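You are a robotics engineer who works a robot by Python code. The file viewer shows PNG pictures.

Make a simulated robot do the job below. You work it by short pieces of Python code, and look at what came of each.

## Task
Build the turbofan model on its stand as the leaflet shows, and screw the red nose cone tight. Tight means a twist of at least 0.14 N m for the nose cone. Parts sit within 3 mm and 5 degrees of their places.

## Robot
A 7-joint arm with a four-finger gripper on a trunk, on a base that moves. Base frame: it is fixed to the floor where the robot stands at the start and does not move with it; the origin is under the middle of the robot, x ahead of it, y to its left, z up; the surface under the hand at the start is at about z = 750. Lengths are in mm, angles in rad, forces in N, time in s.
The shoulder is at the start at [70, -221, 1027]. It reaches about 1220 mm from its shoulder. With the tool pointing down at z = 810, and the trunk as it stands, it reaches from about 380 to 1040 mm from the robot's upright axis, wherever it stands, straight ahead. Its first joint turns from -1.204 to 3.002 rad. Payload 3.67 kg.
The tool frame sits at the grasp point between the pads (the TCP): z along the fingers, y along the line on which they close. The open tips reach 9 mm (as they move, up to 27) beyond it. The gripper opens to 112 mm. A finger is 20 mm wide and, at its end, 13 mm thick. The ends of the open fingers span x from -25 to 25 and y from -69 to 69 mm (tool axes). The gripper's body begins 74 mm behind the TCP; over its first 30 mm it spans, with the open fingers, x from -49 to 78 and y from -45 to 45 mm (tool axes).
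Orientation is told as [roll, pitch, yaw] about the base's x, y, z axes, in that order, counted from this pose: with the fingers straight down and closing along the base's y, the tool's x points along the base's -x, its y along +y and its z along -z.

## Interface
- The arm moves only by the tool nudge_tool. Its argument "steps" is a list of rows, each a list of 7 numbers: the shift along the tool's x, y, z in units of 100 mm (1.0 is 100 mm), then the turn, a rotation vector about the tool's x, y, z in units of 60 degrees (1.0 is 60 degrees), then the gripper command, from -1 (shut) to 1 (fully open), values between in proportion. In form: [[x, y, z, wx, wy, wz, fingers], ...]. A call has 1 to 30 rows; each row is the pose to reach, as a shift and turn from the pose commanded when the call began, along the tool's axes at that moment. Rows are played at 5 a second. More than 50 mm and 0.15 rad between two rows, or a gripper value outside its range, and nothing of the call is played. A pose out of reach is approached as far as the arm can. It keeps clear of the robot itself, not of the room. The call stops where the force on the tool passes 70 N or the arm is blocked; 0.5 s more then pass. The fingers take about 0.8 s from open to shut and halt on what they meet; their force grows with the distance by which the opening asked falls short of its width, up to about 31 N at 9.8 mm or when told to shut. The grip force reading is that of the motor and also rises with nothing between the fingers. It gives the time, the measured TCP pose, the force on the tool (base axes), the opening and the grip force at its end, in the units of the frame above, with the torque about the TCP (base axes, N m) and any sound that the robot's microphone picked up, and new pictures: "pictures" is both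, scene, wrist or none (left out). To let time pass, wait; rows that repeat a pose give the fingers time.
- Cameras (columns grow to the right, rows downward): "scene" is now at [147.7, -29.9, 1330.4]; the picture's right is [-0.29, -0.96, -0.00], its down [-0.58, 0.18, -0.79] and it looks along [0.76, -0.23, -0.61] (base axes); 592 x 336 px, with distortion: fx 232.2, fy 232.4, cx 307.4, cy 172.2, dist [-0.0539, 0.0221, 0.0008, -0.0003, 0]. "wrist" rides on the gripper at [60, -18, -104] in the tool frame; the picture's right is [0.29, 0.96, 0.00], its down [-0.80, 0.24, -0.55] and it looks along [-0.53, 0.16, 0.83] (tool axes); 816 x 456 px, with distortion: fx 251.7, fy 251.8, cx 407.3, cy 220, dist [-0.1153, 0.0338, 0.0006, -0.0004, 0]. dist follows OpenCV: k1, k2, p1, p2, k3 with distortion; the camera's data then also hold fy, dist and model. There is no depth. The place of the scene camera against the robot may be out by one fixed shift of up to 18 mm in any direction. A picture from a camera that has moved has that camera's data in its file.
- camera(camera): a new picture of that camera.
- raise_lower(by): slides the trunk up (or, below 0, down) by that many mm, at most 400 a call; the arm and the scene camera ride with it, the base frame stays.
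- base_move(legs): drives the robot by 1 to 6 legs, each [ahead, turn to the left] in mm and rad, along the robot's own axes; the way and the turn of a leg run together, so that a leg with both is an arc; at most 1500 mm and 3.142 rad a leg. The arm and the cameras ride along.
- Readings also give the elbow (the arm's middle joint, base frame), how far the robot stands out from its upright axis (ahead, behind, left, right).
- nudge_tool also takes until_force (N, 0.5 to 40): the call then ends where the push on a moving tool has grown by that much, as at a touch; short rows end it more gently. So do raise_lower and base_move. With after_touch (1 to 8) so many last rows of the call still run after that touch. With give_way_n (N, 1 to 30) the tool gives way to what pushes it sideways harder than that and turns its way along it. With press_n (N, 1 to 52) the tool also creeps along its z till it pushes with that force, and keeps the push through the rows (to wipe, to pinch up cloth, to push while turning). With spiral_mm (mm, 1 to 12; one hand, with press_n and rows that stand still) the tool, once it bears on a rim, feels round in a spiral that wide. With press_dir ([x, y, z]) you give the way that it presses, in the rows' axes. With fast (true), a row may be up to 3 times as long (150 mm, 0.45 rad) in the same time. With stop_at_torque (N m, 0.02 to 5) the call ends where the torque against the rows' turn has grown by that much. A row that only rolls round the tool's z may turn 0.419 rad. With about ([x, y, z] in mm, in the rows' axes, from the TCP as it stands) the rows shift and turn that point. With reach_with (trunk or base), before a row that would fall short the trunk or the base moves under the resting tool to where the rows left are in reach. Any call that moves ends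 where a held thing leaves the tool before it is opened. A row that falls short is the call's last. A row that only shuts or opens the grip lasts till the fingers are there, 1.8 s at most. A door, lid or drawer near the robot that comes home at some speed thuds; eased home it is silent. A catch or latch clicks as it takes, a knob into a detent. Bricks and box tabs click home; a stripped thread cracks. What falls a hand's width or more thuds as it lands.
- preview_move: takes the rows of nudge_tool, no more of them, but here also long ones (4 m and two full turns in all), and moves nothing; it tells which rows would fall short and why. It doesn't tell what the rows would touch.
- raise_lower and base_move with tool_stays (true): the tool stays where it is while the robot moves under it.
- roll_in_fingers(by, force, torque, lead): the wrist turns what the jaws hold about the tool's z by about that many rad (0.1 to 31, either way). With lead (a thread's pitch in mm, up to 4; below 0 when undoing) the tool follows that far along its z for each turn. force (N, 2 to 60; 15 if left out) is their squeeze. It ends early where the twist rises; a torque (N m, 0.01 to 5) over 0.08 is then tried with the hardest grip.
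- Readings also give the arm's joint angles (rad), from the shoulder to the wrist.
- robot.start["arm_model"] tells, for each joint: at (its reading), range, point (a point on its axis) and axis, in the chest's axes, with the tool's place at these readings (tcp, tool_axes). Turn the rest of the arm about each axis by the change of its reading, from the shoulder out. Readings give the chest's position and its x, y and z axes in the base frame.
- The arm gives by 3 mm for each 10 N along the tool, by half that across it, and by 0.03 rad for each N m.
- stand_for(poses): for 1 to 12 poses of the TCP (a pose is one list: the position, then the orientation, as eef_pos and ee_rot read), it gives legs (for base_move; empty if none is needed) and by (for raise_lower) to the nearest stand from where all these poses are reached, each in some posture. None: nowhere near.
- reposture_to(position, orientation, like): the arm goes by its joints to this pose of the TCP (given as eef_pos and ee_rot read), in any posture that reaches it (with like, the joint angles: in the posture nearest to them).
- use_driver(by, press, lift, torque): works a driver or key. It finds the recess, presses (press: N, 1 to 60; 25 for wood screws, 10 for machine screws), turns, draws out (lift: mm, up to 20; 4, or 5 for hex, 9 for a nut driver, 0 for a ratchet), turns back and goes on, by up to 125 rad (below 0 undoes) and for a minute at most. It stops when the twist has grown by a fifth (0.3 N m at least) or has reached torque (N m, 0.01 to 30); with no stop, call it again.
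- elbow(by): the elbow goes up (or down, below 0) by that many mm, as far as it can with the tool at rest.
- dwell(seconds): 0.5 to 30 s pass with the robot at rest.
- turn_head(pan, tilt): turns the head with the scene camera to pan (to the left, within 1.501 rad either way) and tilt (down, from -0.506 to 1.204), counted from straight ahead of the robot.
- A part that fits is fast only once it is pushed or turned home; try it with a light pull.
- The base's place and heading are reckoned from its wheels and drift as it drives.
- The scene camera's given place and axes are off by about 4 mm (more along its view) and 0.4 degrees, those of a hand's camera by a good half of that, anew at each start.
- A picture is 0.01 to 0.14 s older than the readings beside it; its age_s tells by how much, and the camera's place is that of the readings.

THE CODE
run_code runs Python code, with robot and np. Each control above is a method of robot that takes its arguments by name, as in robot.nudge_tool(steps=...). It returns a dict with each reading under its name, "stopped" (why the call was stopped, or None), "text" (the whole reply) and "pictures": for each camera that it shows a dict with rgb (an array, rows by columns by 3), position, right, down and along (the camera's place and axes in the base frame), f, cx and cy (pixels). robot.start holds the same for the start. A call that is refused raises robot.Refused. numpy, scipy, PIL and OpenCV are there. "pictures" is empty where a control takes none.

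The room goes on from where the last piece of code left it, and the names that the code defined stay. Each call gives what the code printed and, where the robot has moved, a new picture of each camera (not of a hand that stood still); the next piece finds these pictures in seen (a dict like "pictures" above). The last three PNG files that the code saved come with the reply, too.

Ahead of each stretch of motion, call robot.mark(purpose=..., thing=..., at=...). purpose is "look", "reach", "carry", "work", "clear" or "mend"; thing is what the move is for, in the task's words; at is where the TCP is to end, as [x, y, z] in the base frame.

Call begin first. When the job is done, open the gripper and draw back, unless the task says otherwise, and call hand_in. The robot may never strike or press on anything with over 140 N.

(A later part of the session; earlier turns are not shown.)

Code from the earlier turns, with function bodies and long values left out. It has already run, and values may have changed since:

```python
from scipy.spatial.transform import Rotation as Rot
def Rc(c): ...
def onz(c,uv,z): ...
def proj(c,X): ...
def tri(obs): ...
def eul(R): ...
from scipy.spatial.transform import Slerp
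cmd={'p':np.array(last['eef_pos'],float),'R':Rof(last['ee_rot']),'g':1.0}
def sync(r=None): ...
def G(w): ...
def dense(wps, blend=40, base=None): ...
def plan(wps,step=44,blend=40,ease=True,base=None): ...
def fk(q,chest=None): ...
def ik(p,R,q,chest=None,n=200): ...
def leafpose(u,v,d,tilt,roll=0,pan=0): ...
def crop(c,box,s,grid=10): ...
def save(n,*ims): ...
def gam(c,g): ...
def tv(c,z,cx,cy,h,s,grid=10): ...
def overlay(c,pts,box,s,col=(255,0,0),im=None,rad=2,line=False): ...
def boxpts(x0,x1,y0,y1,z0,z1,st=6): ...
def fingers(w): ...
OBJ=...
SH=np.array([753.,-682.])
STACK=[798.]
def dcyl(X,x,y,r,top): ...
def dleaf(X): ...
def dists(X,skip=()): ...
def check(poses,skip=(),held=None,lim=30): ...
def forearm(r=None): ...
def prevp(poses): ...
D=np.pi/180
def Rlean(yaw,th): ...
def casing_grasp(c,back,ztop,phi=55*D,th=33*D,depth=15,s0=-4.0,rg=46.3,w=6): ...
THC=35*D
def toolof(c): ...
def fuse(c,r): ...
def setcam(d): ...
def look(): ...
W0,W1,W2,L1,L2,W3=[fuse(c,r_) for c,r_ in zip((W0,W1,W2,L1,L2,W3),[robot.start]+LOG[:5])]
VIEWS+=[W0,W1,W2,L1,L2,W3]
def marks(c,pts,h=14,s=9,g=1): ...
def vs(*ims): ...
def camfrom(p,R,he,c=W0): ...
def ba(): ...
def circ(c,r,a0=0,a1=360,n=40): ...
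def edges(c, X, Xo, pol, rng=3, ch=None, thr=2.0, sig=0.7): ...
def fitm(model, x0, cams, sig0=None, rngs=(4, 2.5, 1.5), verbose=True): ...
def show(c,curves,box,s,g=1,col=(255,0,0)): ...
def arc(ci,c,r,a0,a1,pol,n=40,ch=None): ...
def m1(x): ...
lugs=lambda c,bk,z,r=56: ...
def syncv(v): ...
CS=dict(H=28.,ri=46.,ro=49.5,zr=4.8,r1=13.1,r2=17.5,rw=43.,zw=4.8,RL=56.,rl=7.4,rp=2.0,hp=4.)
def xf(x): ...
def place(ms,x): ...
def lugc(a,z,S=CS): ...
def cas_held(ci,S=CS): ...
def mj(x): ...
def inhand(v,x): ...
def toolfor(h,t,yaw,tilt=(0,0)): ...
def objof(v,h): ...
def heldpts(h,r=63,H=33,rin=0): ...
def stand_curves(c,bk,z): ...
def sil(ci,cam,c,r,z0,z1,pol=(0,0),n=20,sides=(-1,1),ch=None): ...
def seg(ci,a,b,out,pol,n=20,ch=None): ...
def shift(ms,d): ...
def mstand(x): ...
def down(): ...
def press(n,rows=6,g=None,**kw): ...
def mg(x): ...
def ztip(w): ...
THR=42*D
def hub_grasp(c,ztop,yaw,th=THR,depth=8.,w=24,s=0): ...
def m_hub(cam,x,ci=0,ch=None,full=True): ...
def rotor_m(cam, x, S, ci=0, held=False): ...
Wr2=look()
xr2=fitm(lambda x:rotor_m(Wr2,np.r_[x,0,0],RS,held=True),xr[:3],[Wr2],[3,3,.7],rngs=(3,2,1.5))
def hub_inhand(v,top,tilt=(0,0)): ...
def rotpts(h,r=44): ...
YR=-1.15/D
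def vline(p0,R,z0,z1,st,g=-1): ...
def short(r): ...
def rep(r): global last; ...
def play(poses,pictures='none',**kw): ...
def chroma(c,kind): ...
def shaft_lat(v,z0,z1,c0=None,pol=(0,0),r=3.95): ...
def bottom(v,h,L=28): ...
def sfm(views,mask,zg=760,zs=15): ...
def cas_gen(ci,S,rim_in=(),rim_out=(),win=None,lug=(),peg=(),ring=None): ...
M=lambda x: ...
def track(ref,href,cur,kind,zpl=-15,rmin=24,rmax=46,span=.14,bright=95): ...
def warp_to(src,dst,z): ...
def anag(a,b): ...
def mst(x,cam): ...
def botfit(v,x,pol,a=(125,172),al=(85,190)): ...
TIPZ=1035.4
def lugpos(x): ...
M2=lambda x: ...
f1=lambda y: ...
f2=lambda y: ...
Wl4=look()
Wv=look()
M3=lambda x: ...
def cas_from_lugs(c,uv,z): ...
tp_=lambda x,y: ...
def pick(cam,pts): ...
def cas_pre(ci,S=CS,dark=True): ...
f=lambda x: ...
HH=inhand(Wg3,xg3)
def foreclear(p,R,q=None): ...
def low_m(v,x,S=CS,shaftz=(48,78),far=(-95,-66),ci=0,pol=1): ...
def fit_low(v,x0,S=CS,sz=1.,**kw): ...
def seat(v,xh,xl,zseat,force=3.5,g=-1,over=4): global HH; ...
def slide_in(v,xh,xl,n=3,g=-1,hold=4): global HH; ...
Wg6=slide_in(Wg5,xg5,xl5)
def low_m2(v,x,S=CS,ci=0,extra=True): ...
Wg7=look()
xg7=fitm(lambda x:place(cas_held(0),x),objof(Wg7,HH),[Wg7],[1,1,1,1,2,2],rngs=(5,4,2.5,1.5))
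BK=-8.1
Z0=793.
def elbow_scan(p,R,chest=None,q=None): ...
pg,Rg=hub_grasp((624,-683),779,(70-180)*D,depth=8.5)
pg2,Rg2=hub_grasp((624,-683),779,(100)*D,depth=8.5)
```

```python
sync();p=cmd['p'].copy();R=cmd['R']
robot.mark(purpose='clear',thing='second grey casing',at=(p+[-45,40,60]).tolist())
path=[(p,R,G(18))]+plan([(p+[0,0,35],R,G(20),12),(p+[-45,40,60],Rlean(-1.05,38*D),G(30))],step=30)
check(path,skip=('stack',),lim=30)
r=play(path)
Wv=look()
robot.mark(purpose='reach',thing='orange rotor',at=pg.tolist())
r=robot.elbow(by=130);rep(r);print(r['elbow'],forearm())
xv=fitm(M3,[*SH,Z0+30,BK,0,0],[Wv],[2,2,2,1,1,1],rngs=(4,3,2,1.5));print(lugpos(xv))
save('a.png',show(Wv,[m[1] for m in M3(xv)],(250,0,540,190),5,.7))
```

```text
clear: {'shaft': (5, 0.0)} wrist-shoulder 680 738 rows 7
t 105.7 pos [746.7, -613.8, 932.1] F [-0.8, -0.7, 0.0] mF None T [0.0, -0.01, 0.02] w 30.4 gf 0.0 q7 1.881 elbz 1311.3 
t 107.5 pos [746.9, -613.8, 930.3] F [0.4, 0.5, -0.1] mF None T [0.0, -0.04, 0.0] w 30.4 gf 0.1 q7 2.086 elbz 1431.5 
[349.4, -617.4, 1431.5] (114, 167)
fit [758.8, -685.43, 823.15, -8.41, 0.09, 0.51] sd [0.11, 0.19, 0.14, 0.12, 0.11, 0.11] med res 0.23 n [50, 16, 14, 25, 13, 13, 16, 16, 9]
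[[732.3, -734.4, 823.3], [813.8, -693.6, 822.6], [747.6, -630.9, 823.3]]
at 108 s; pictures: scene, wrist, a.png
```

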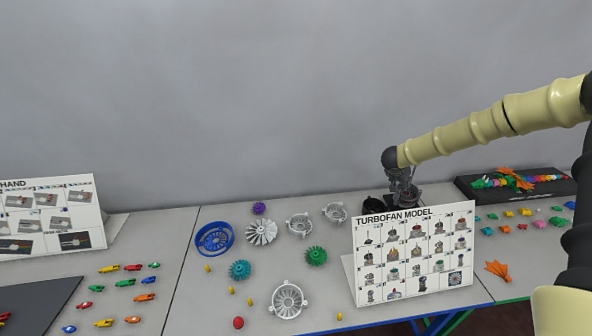

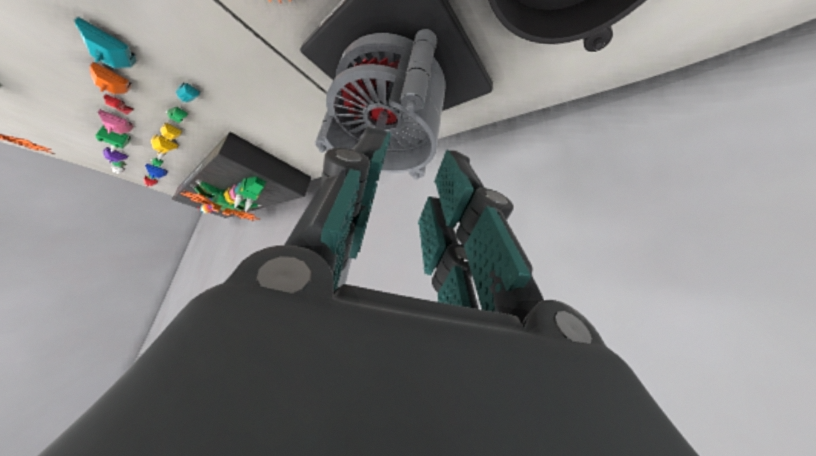

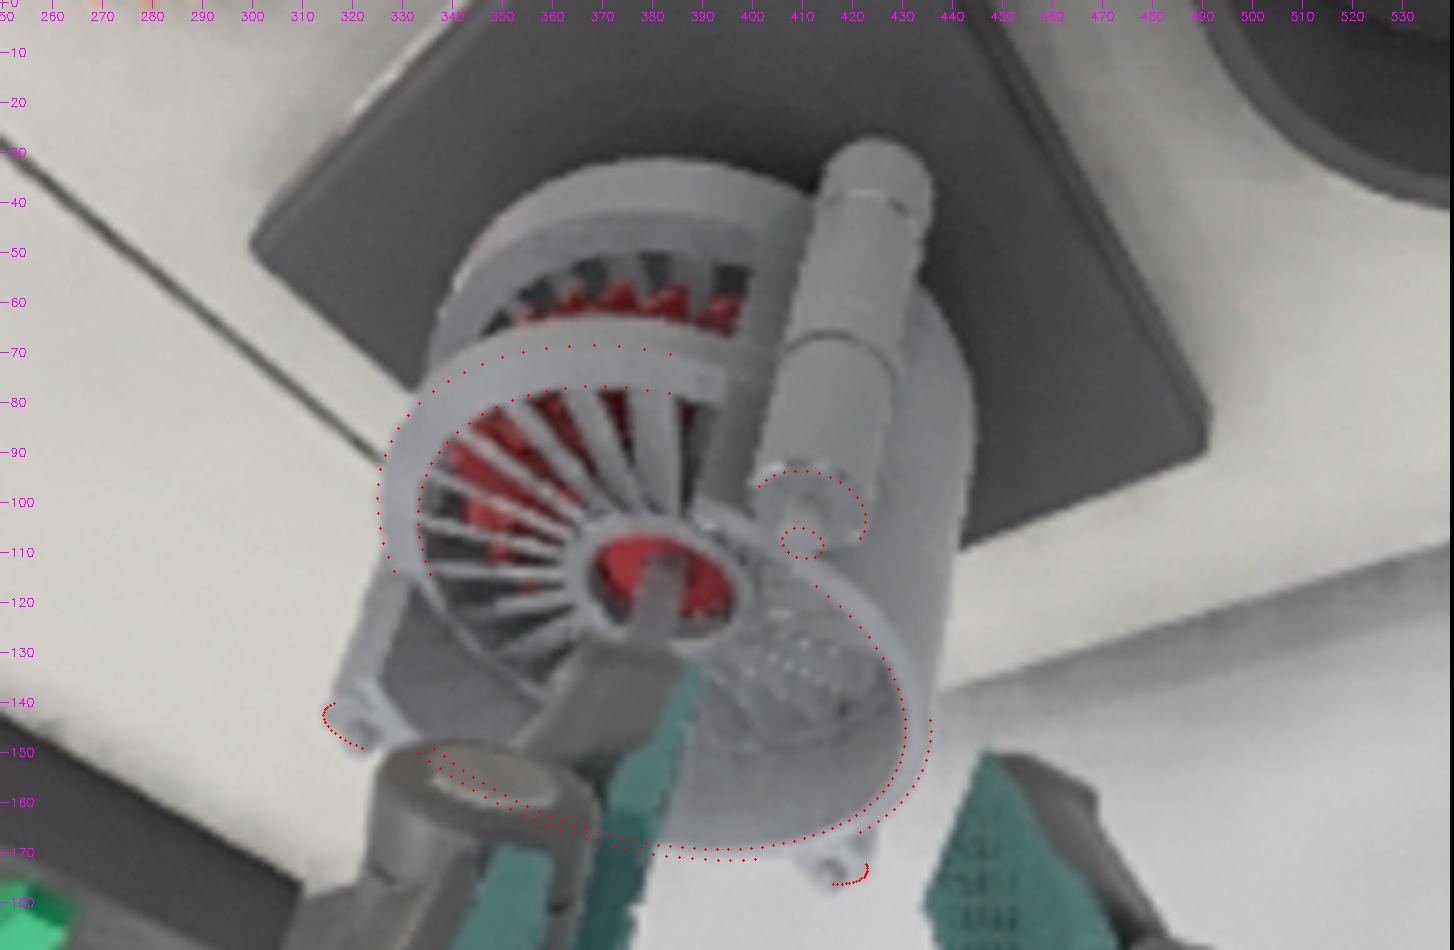

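```python
sync();YO=(70-180)*D
pg,Rg=hub_grasp((624,-683),779,YO,depth=8.5);pre=pg+[0,0,50]
path=plan([((655,-655,925),Rlean(-1.7,THR),G(42),50),(pre,Rg,G(42))],step=38)
check(path,lim=50);prevp(path+[(pg,Rg,0)]);c=foreclear(pre,Rg);foreclear(pg,Rg)
assert c>45
r=play(path);Wo=look();print(forearm());foreclear(pg,Rg)
OS=dict(hh=11.4,rd=20,ch=(1,0,0))
def fit_hub(v,x0,S):
    def f(x): return rotor_m(v,np.r_[x[:3],0,0],dict(S,hh=x[3],rd=x[4]))
    x=fitm(f,[*x0,S['hh'],S['rd']],[v],[3,3,.8,2,3],rngs=(5,3,2,1.5));S.update(hh=x[3],rd=x[4]);return x[:3],f(x)
xo,mo=fit_hub(Wo,[624,-683,778.7],OS)
save('a.png',show(Wo,[m[1] for m in mo],(340,0,520,130),7))
```

```text
clear: {'shaft': (24, 2.3), 'stack': (20, 6.3), 'orange': (42, 9.0)} wrist-shoulder 678 720 rows 10
every row is in reach
forearm-leaflet predicted 66 elbow [ 364.4 -629.5 1380. ]
forearm-leaflet predicted 42 elbow [ 385.7 -622.8 1348.9]
t 111.1 pos [625.1, -684.2, 859.2] F [0.6, 0.6, 0.0] mF None T [0.01, -0.01, 0.01] w 41.5 gf 0.0 q7 2.613 elbz 1384.0 
(71, 108)
forearm-leaflet predicted 44 elbow [ 391.  -618.8 1353.7]
fit [622.57, -683.63, 777.86, 11.55, 20.19] sd [0.11, 0.45, 0.47, 0.15, 0.09] med res 0.24 n [20, 20, 24, 39, 14]
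at 111 s; pictures: scene, wrist, a.png
```

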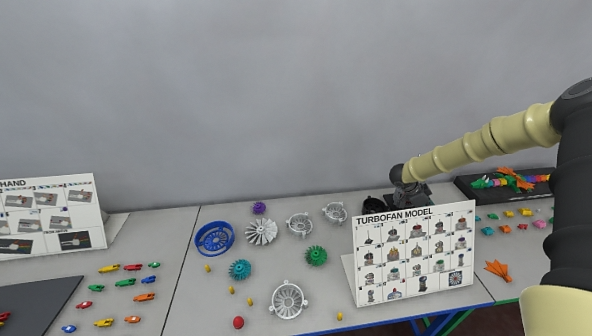

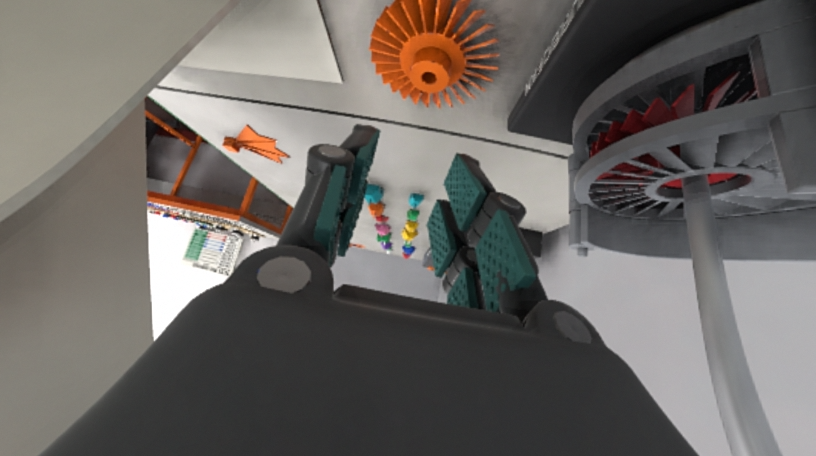

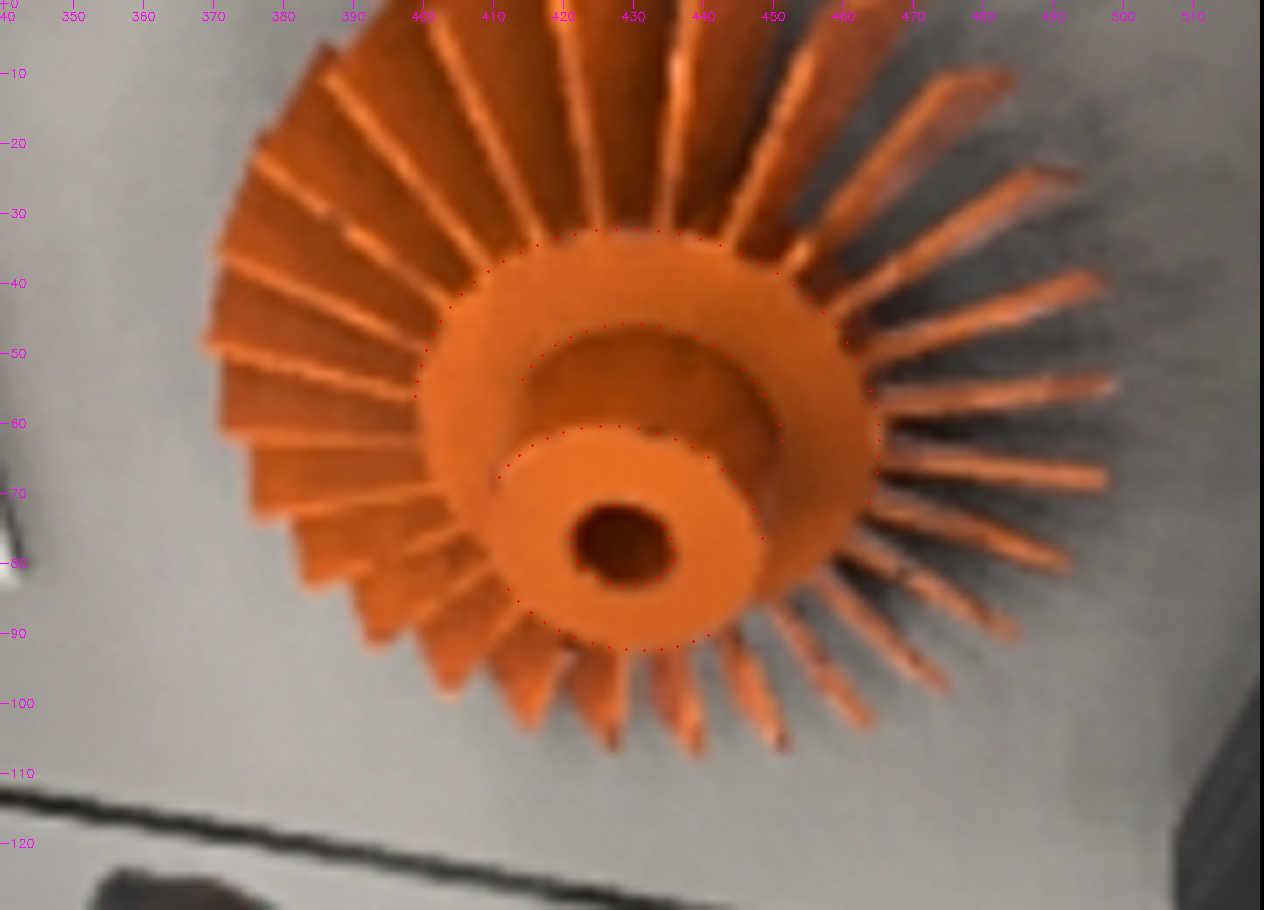

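```python
syncv(Wo)
pg,Rg=hub_grasp(xo[:2],xo[2],YO,depth=8.0)
robot.mark(purpose='reach',thing='orange rotor',at=pg.tolist())
r=play(plan([(pg+[0,0,15],Rg,G(40),5),(pg,Rg,G(34))],step=18)+[(pg,Rg,-1)])
Wo2=look();print(Wo2['tp']-pg,forearm())
def fit_held(v,x0,S,sz=.7):
    f=lambda x:rotor_m(v,np.r_[x,0,0],S,held=True); x=fitm(f,x0,[v],[3,3,sz],rngs=(5,3,2,1.5)); return x,f(x)
xo2,mo=fit_held(Wo2,xo,OS)
HH0=hub_inhand(Wo2,xo2);print(HH0[1])
save('a.png',show(Wo2,[m[1] for m in mo],(320,40,520,200),6))
print('red in hand was',hub_inhand(Wr2,[483.9,-208.1,779.3])[1],hub_inhand(Wr2,xr2)[1])
```

```text
t 113.0 pos [622.4, -682.3, 805.6] F [-0.2, 0.1, -0.2] mF None T [-0.02, -0.01, 0.0] w 23.8 gf 30.5 q7 2.663 elbz 1356.1 
[-0.7  1.4 -0.6] (43, 113)
fit [622.48, -680.29, 779.29] sd [0.09, 0.35, 0.26] med res 0.29 n [11, 17, 23, 29]
[19.8 -0.2 18.1]
red in hand was [19.4 -0.4 20.7] [19.8 -0.4 19.7]
at 113 s; pictures: scene, wrist, a.png
```

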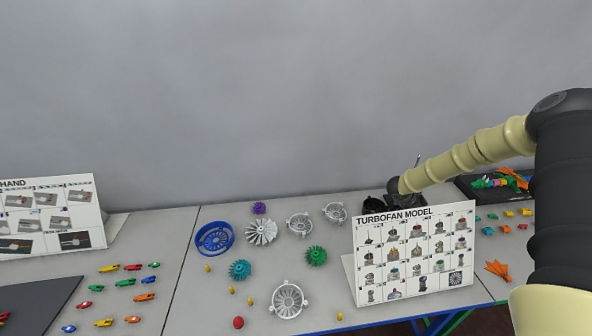

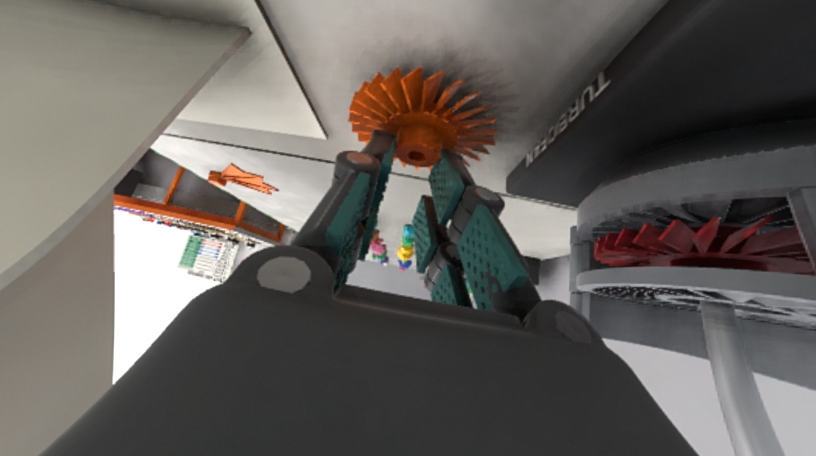

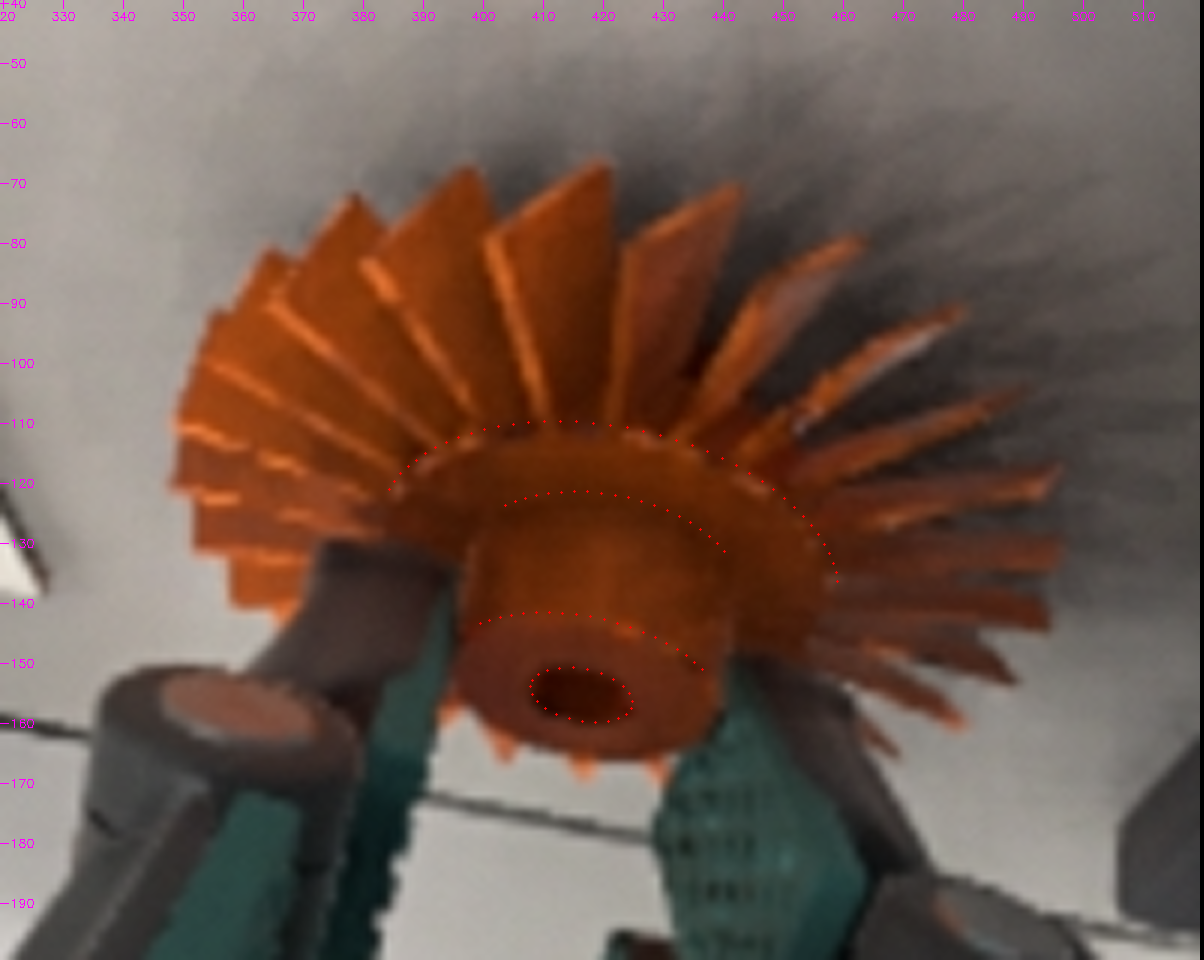

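```python
import inspect
OBJ.pop('orange',None)
syncv(Wo2)
HO=(HH0[0],np.array([19.4,-0.2,19.3]))
p0,R0_=cmd['p'].copy(),cmd['R'].copy()
pT,RT=toolfor(HO,[SH[0],SH[1],TIPZ+30+30],YR)
print(p0,pT,eul(RT)/D)
Rm=Slerp([0,1],Rot.from_matrix([R0_,RT]))
wps=[(p0+[0,0,70],R0_,-1,30),(np.array([650,-683,1010.]),Rm(.45).as_matrix(),-1,60),(np.array([690,-680,pT[2]+8]),Rm(.8).as_matrix(),-1,40),(pT,RT,-1,0)]
poses=plan(wps)
check(poses,held=rotpts(HO),lim=45); prevp(poses)
for q in poses: print(q[0].round(),round(eul(q[1])[2]/D))
foreclear(pT,RT)
```

```text
[ 621.7 -682.7  806. ] [ 759.8 -686.1 1122.7] [  0.3 -42.  -65.9]
clear: {'table': (24, 0.0), 'shaft': (31, 9.7), 'stack': (23, 2.0)} wrist-shoulder 657 724 rows 11
every row is in reach
[ 622. -683.  828.] -110
[ 623. -683.  869.] -109
[ 629. -683.  909.] -105
[ 637. -683.  949.] -99
[ 646. -683.  989.] -93
[ 657. -682. 1027.] -88
[ 669. -682. 1066.] -83
[ 682. -681. 1105.] -78
[ 714. -682. 1127.] -72
[ 746. -685. 1124.] -68
[ 760. -686. 1123.] -66
forearm-leaflet predicted 265 elbow [ 272.8 -628.8 1499. ]
at 113 s; pictures: scene, wrist
```

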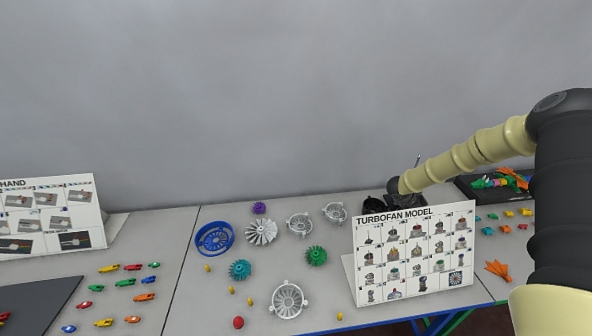

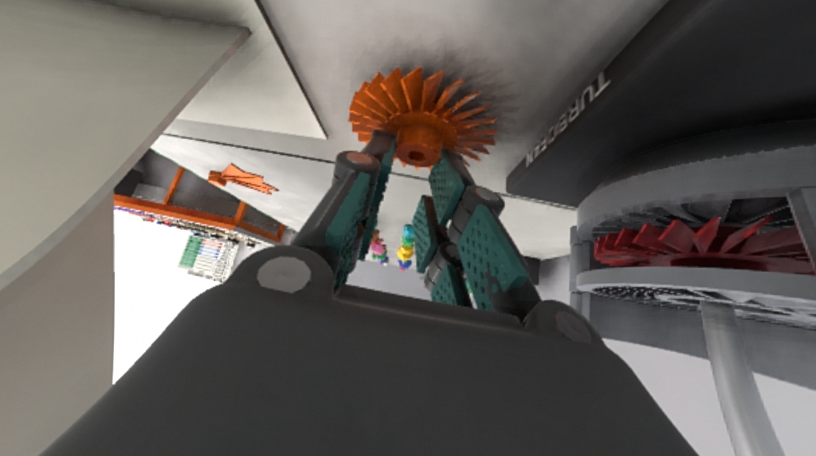

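```python
robot.mark(purpose='carry',thing='orange rotor',at=[float(v) for v in pT])
r=play(poses)
Wo3=look()
H3=track(Wo2,HO,Wo3,'red')
print('obj',objof(Wo3,H3).round(2),'bottom',bottom(Wo3,H3,30).round(2))
c,d=shaft_lat(Wo3,1000,1030,pol=(1,1))
xh,cur=fit_held(Wo3,objof(Wo3,H3)[:3],OS)
print(hub_inhand(Wo3,xh)[1])
save('a.png',show(Wo3,[m[1] for m in cur]+[m[1] for m in sil(0,Wo3,c,3.95,1000,1034)],(320,0,540,200),4,.7))
```

```text
t 115.7 pos [760.7, -687.6, 1124.0] F [-0.4, -0.8, -0.7] mF None T [-0.01, 0.0, -0.03] w 23.8 gf 30.7 q7 1.798 elbz 1497.0 
track shift [-0.02, -0.28, 0.0] rot deg [0.06, 0.17, -0.02] n 258
obj [ 759.1 -685.8 1096.4  -66.1    0.4    0.1] bottom [ 759.1 -685.6 1066.4]
shaft lateral -0.21 r 3.79 -> [ 758.9 -684.9] view dir [0.55, -0.84]
fit [759.19, -685.5, 1096.42] sd [0.16, 0.25, 0.23] med res 0.26 n [4, 15, 24, 39]
[19.6 -0.3 19.1]
at 116 s; pictures: scene, wrist, a.png
```

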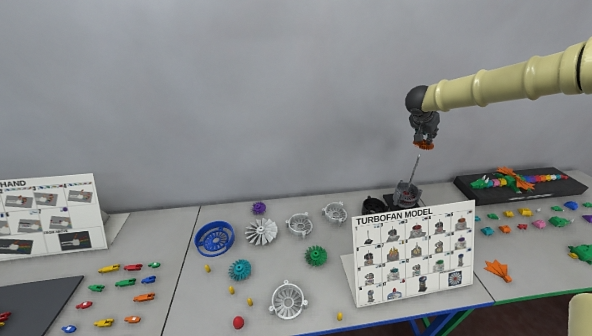

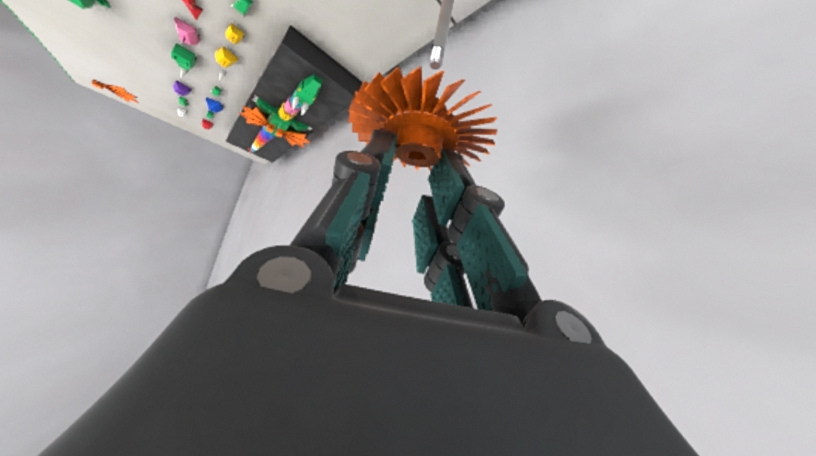

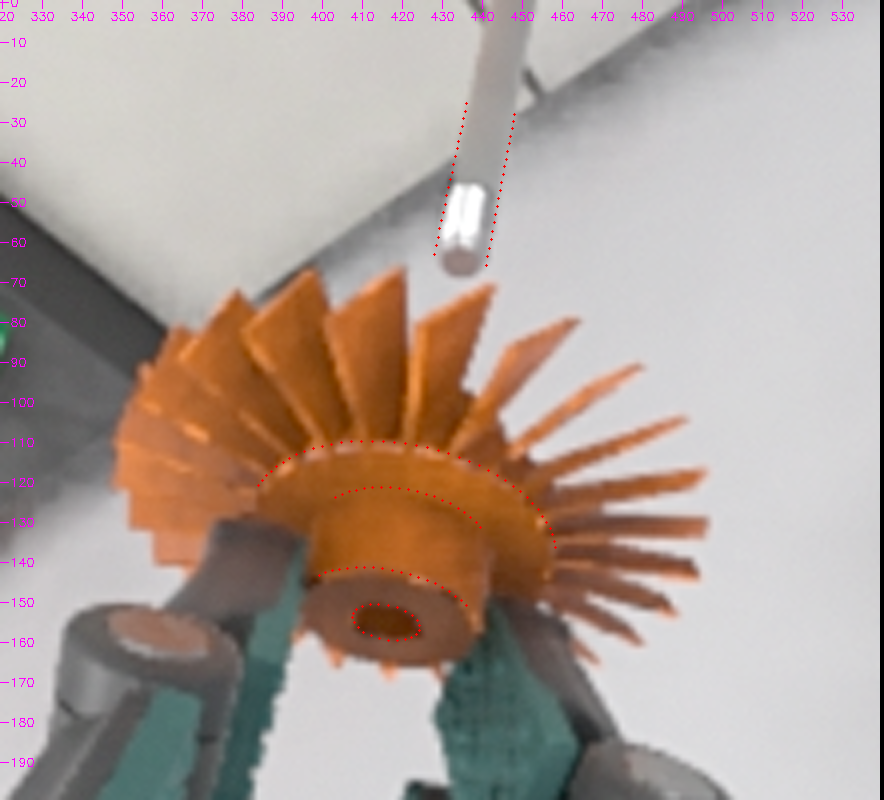

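```python
HO=(H3[0],np.array([19.5,-0.35,19.3]))
syncv(Wo3)
b=bottom(Wo3,HO,30); dxy=np.r_[np.array([759.0,-684.85])-b[:2],0]
p1=cmd['p']+dxy+[0,0,TIPZ+2.5-b[2]]; R1=cmd['R'].copy()
robot.mark(purpose='carry',thing='orange rotor',at=[float(p1[0]),float(p1[1]),float(p1[2]-215)])
r=play([(p1+[0,0,14],R1,-1),(p1+[0,0,4],R1,-1),(p1,R1,-1)])
Wo4=look(); H4=track(Wo2,HO,Wo4,'red'); print('bottom',bottom(Wo4,H4,30).round(2))
c,d=shaft_lat(Wo4,975,1000,pol=(1,1))
```

```text
t 116.5 pos [761.7, -685.1, 1095.7] F [-0.1, -0.4, 0.5] mF None T [-0.05, -0.05, 0.03] w 23.8 gf 31.1 q7 1.843 elbz 1487.2 
track shift [0.01, -0.19, 0.1] rot deg [-0.07, 0.27, -0.08] n 258
bottom [ 760.  -684.  1038.5]
shaft lateral 0.6 r 3.65 -> [ 759.6 -684.5] view dir [0.53, -0.85]
at 117 s; pictures: scene, wrist
```

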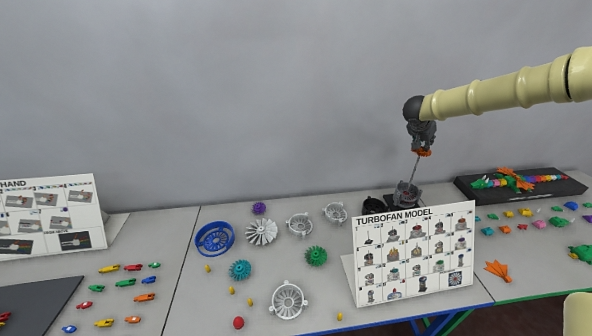

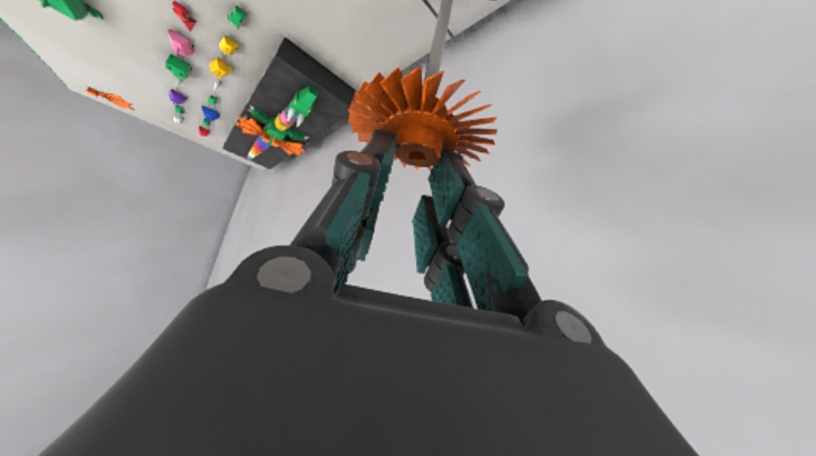

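```python
r=press(4,rows=3,spiral_mm=3)
print(r['text'][:700])
Wo5=look(); H5=track(Wo2,HO,Wo5,'red'); print('bottom',bottom(Wo5,H5,30).round(2),objof(Wo5,H5).round(2))
```

```text
t 128.8 pos [761.1, -686.6, 1021.0] F [-1.9, 1.3, 1.1] mF [-1.12, 0.7, 0.23] T [0.07, 0.05, 0.02] w 23.8 gf 30.7 q7 1.953 elbz 1463.2 
time: 128.8
eef_pos: [761.1, -686.6, 1021.0]
ee_rot: [0.003, -0.727, -1.153]
ft_force: [-1.9, 1.3, 1.1]
mean force: [-1.12, 0.7, 0.23]
ft_torque: [0.07, 0.05, 0.02]
grip_width: 23.8
finger_force: 30.7
joint angles: [2.416, 0.909, 0.183, 1.707, -1.96, -1.016, 1.953]
elbow: [311.9, -626.2, 1463.2]
joints allow a turn about the tool's z of: [1.222, -5.061]
trunk travel left (down, up): [-692.0, 148.0]
robot x, y, heading: [-0.3, -0.3, 0.002]
stands out: [797.0, 280.0, 300.0, 730.0]
chest position: [-1.1, -1.4, 1244.1]
chest axes: [[1.0, 0.0, -0.0002], [0.0, 1.0, 0.0007], [0.0002, -0.0007, 1.0]]
head pan, tilt: [-0.293, 0.653]
track shift [0.05, -0.1, 0.08] rot deg [-0.24, 0.24, -0.14] n 258
bottom [ 758.9 -685.1  963.9] [ 759.2 -685.4  993.9  -66.3    0.6    0.5]
at 129 s; pictures: scene, wrist
```

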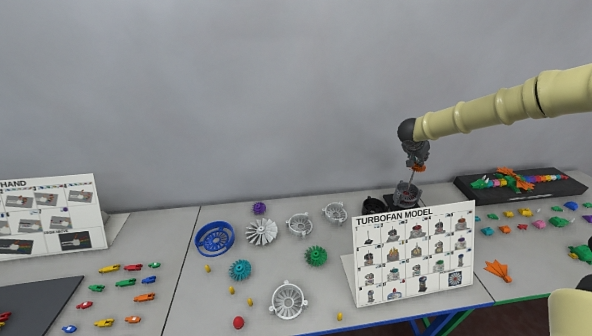

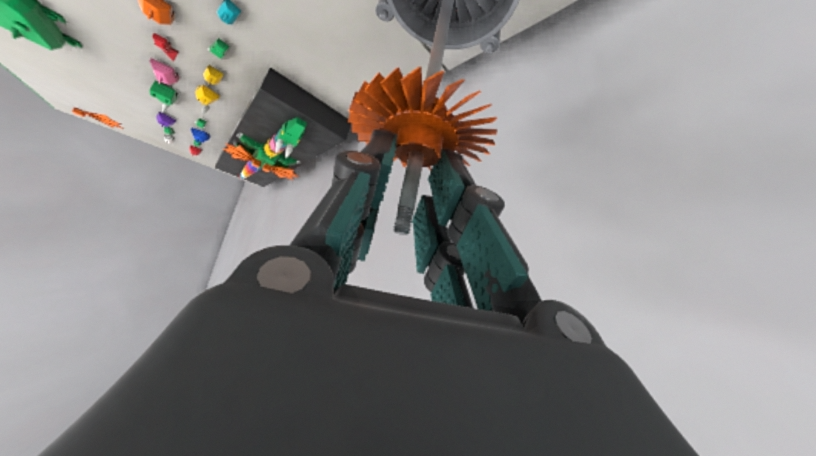

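```python
syncv(Wo5); p1=cmd['p'].copy(); R1=cmd['R'].copy()
zt=objof(Wo5,H5)[2]
pe=p1+[0,0,853-zt]
foreclear(pe,R1); check([(pe+[0,0,20],R1,G(24)),(pe,R1,G(32))],lim=50)
print(pe)
```

```text
forearm-leaflet predicted 97 elbow [ 373.2 -618.7 1393.1]
clear: {'shaft': (7, 0.0), 'stack': (-15, 1.0)} wrist-shoulder 734 739 rows 2
[ 760.2 -686.8  880.3]
at 129 s; pictures: none, as the robot has not moved
```

```python
robot.mark(purpose='carry',thing='orange rotor',at=[float(v) for v in pe])
p1=p1+[-.3,.2,0]
ps=vline(p1,R1,zt,853+22,15,G(20))
r=play(ps)
p2=cmd['p'].copy()
if not r['stopped']:
    r=play(vline(p2,R1,22,-5,4,G(20)),until_force=3.5)
Wo6=look(); H6=track(Wo2,HO,Wo6,'red'); print(objof(Wo6,H6).round(2))
save('a.png',crop(gam(Wo6,.7),(270,0,570,260),3))
```

```text
t 130.8 pos [760.5, -688.0, 901.6] F [0.7, 1.0, -0.2] mF None T [0.05, -0.01, 0.03] w 23.1 gf 10.1 q7 2.129 elbz 1404.8 
t 132.9 pos [759.7, -687.6, 879.8] F [0.7, -0.8, -0.7] mF None T [-0.01, -0.02, 0.0] w 22.3 gf 7.3 q7 2.164 elbz 1396.4 STOP stopped in row 7: the force on the tool changed by as much as was asked; the commanded pose now lies on the ro
track shift [0.11, -0.25, 0.02] rot deg [0.19, 0.03, -0.18] n 258
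[ 757.9 -686.6  852.2  -66.4    0.6    0. ]
at 133 s; pictures: scene, wrist, a.png
```

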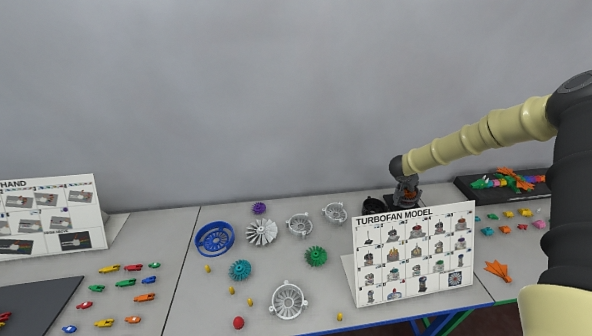

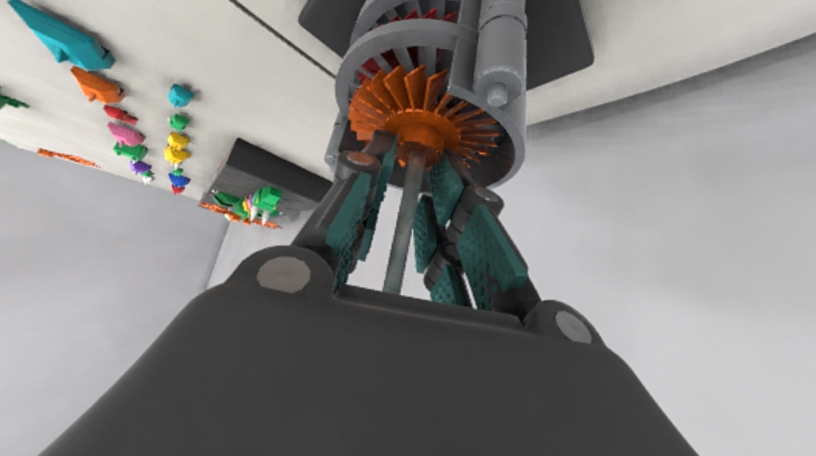

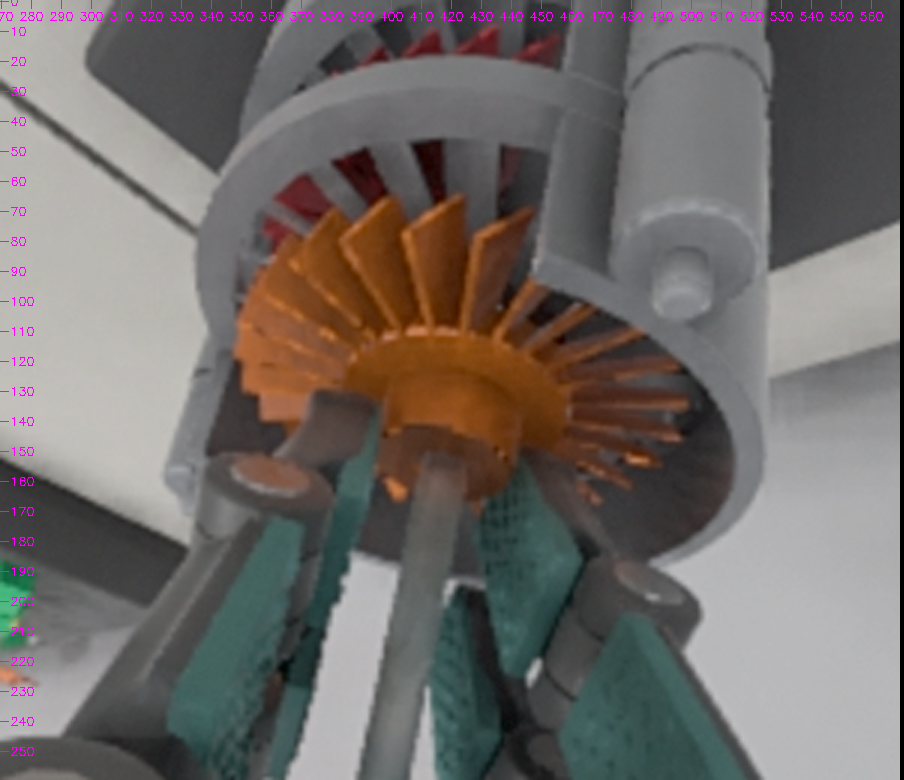

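```python
print(len(VIEWS))
cands=[]
allv=[('W0',W0),('W1',W1),('W2',W2)]+[('V%d'%i,v) for i,v in enumerate(VIEWS)]
for n,v in allv:
    X=np.array([760,-530,780.]); q=(X-v['position'])@Rc(v)
    if q[2]>0:
        uv=proj(v,X)
        if 30<uv[0]<790 and 20<uv[1]<330 and np.hypot(q[0],q[1])/q[2]<2: print(n,uv.round(),round(np.linalg.norm(X-v['position'])),v['position'].round())
import os
print([f for f in os.listdir('.') if f.endswith('png')])
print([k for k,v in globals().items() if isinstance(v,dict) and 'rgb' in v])
```

```text
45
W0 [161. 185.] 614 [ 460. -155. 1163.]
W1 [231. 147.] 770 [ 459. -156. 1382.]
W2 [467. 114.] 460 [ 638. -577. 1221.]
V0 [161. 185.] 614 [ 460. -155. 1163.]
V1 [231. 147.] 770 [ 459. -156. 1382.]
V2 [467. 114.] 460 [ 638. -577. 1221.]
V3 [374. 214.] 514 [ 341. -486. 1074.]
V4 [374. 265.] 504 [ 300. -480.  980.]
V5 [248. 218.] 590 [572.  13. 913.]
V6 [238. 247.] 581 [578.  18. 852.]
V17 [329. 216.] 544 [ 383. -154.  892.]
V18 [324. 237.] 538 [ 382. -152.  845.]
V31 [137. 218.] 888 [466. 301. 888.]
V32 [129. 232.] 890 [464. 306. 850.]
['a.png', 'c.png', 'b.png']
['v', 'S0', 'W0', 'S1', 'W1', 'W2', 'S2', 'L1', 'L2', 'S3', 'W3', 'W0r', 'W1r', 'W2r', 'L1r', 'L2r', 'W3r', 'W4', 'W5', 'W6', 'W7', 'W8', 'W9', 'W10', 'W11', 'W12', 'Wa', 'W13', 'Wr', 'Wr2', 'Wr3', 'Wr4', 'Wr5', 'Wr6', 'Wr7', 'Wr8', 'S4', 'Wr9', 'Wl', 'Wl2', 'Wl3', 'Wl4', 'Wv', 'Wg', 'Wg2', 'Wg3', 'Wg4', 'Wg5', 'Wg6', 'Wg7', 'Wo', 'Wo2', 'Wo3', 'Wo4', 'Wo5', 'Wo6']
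at 133 s; pictures: none, as the robot has not moved
```

```python
save('a.png',crop(gam(W2,.45),(420,65,520,165),8),tv(gam(W2,.45),793,760,-530,75,5))
save('b.png',crop(gam(L2,1),(200,60,620,380),3))
save('c.png',crop(gam(L1,1),(200,60,620,380),3))
```

```text
at 133 s; pictures: a.png, b.png, c.png
```

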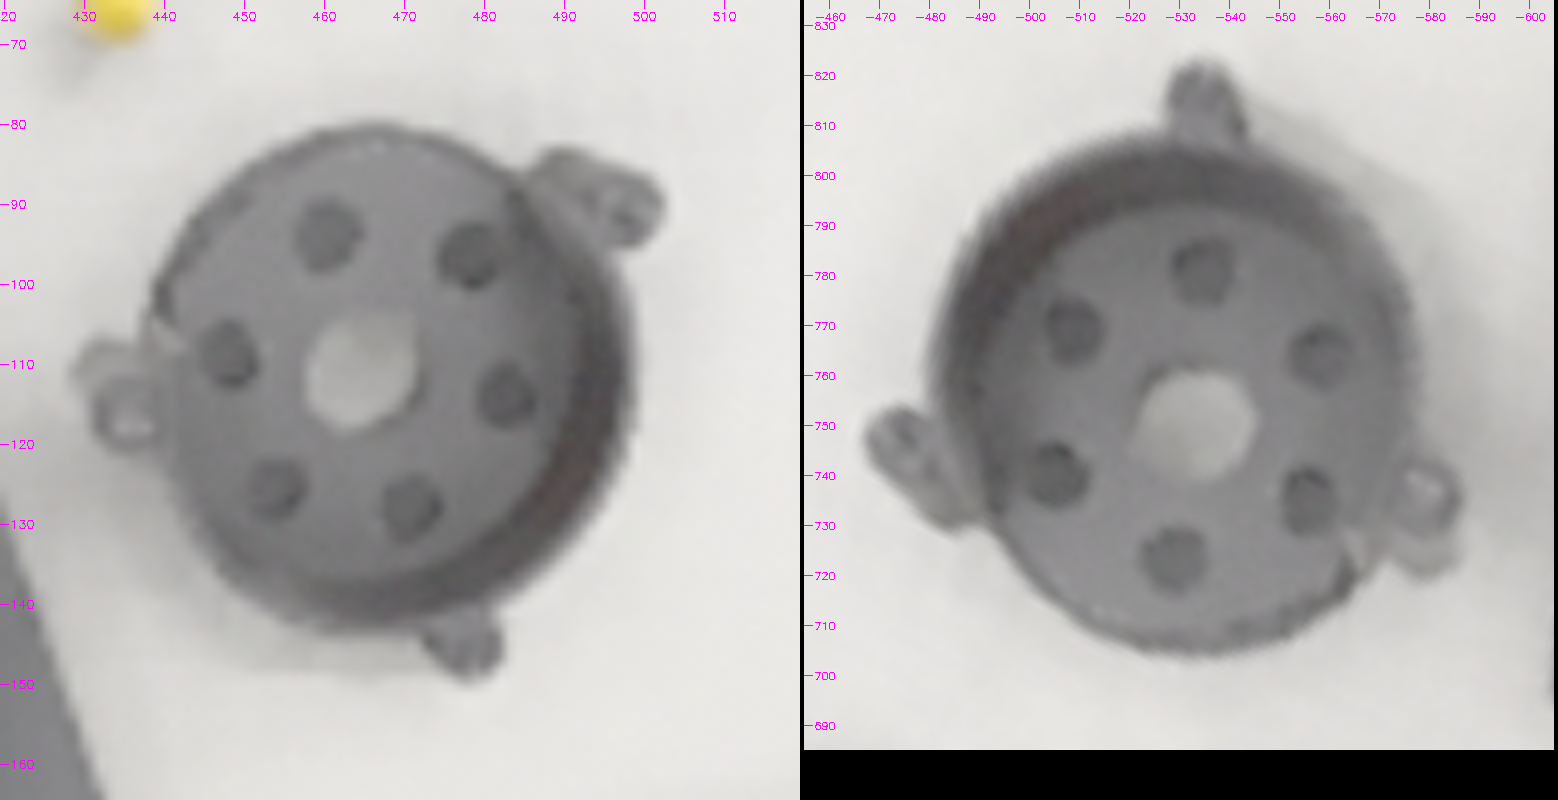

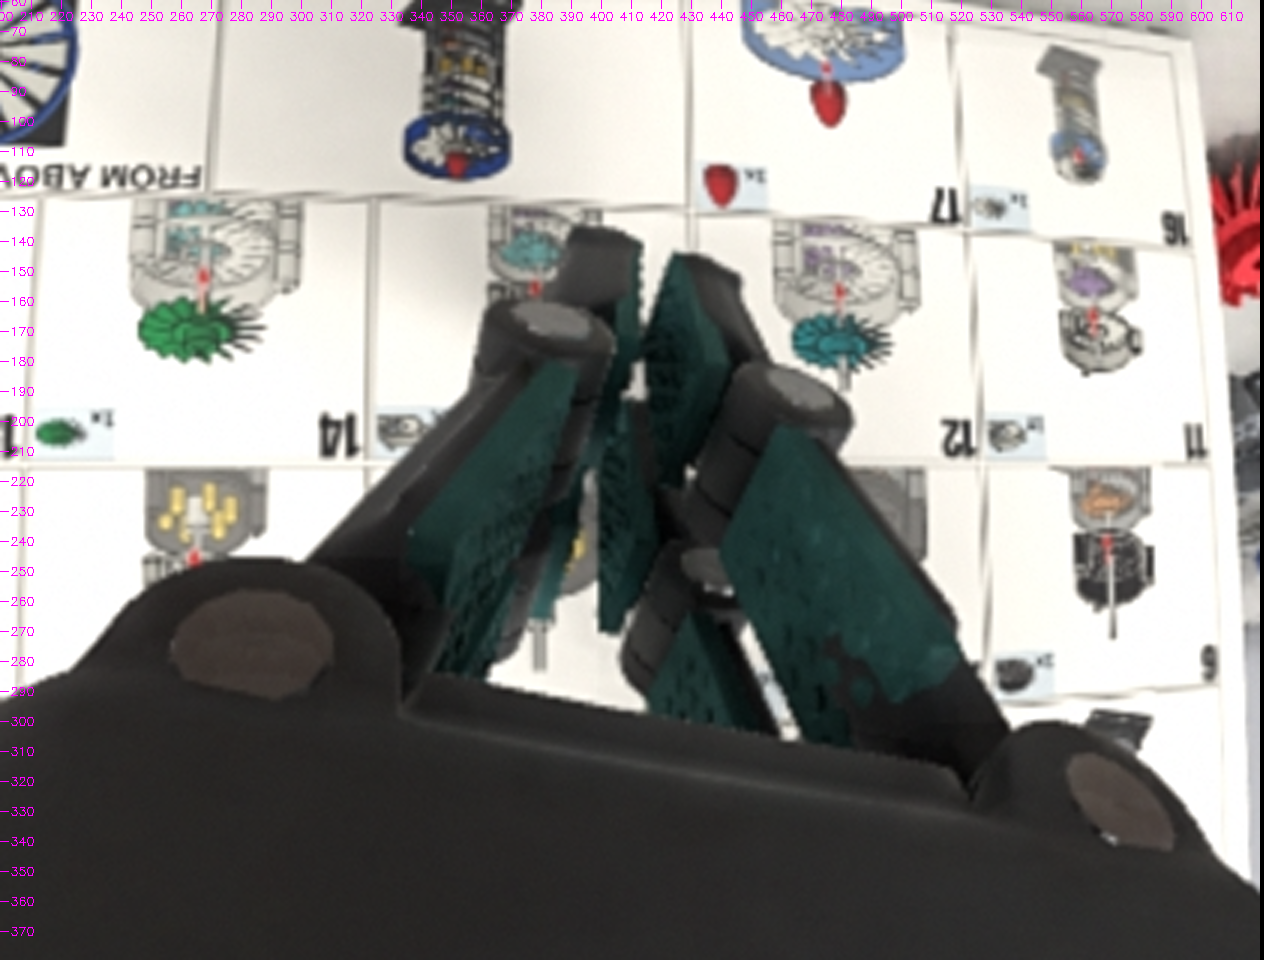

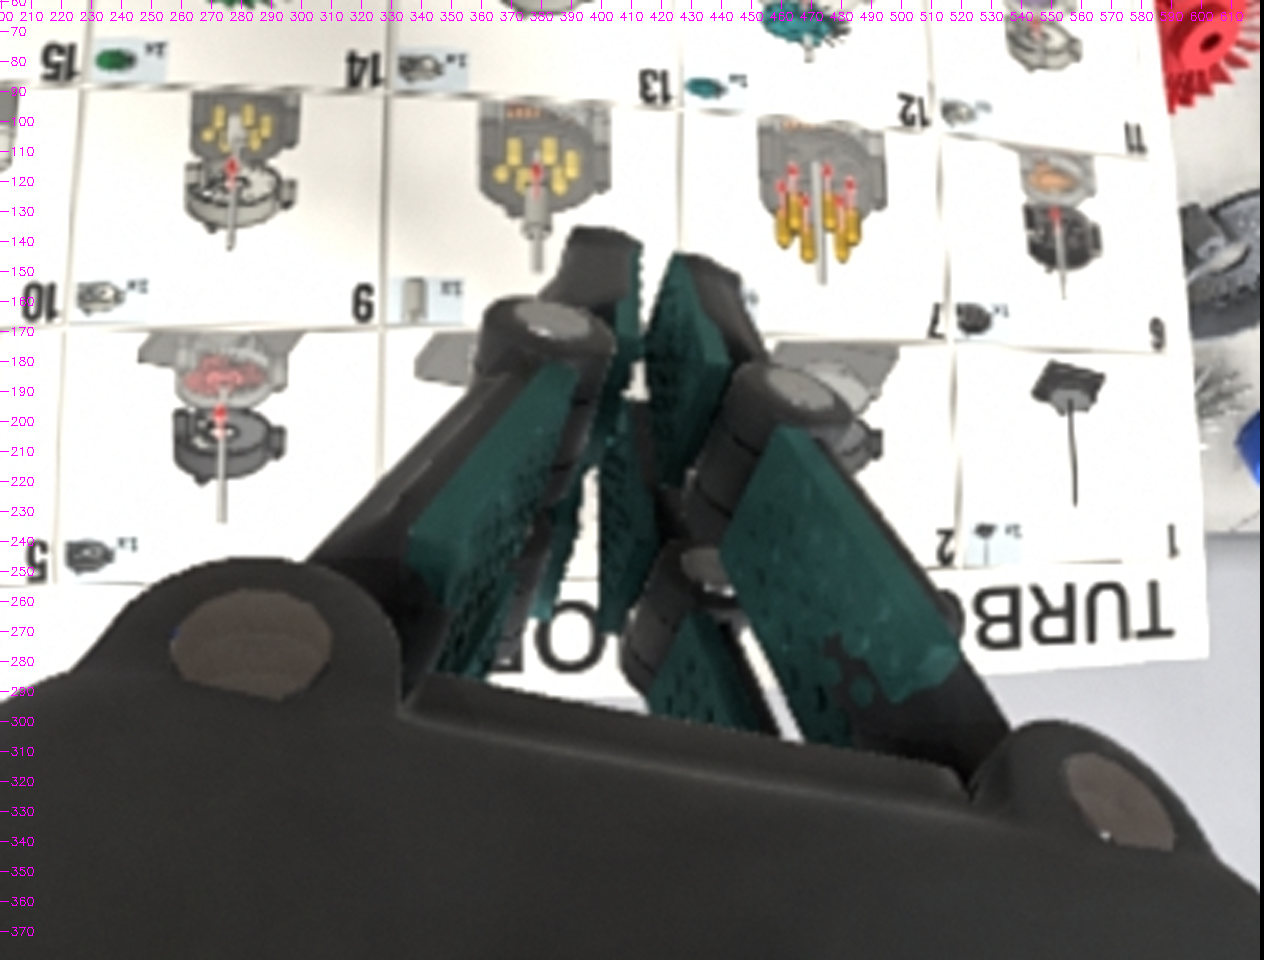

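```python
syncv(Wo6); p0,R0_=cmd['p'].copy(),cmd['R'].copy()
cb=np.array([759.5,-528.8]); azb=-6.5
pg,Rg=casing_grasp(cb,azb*D,793,th=THC,rg=46.5)
e=np.array([-np.cos(YR*D),-np.sin(YR*D),0])
ppre=pg+[0,0,35]
sl=Slerp([0,1],Rot.from_matrix([R0_,Rg]))
wps=[(p0+[0,0,28]+e*4,R0_,G(32),14),(p0+[0,0,40]+e*62,R0_,G(32),30),(ppre+[-14,-30,38],sl(.8).as_matrix(),G(26),30),(ppre,Rg,G(24),0)]
poses=[(p0,R0_,G(32))]+plan(wps,step=36,base=(p0,R0_,G(32)))
check(poses[2:],lim=45); prevp(poses); foreclear(ppre,Rg)
for q in poses: print(q[0].round(),round(eul(q[1])[2]/D),round((q[2]+1)*56))
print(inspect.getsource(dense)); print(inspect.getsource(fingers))
```

```text
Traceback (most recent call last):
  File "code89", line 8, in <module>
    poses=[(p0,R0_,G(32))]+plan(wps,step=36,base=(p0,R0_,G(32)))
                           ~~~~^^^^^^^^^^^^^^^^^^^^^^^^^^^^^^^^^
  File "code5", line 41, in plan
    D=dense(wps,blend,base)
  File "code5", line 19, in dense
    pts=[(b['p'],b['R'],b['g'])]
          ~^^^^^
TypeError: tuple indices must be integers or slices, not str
at 133 s; pictures: none, as the robot has not moved
```

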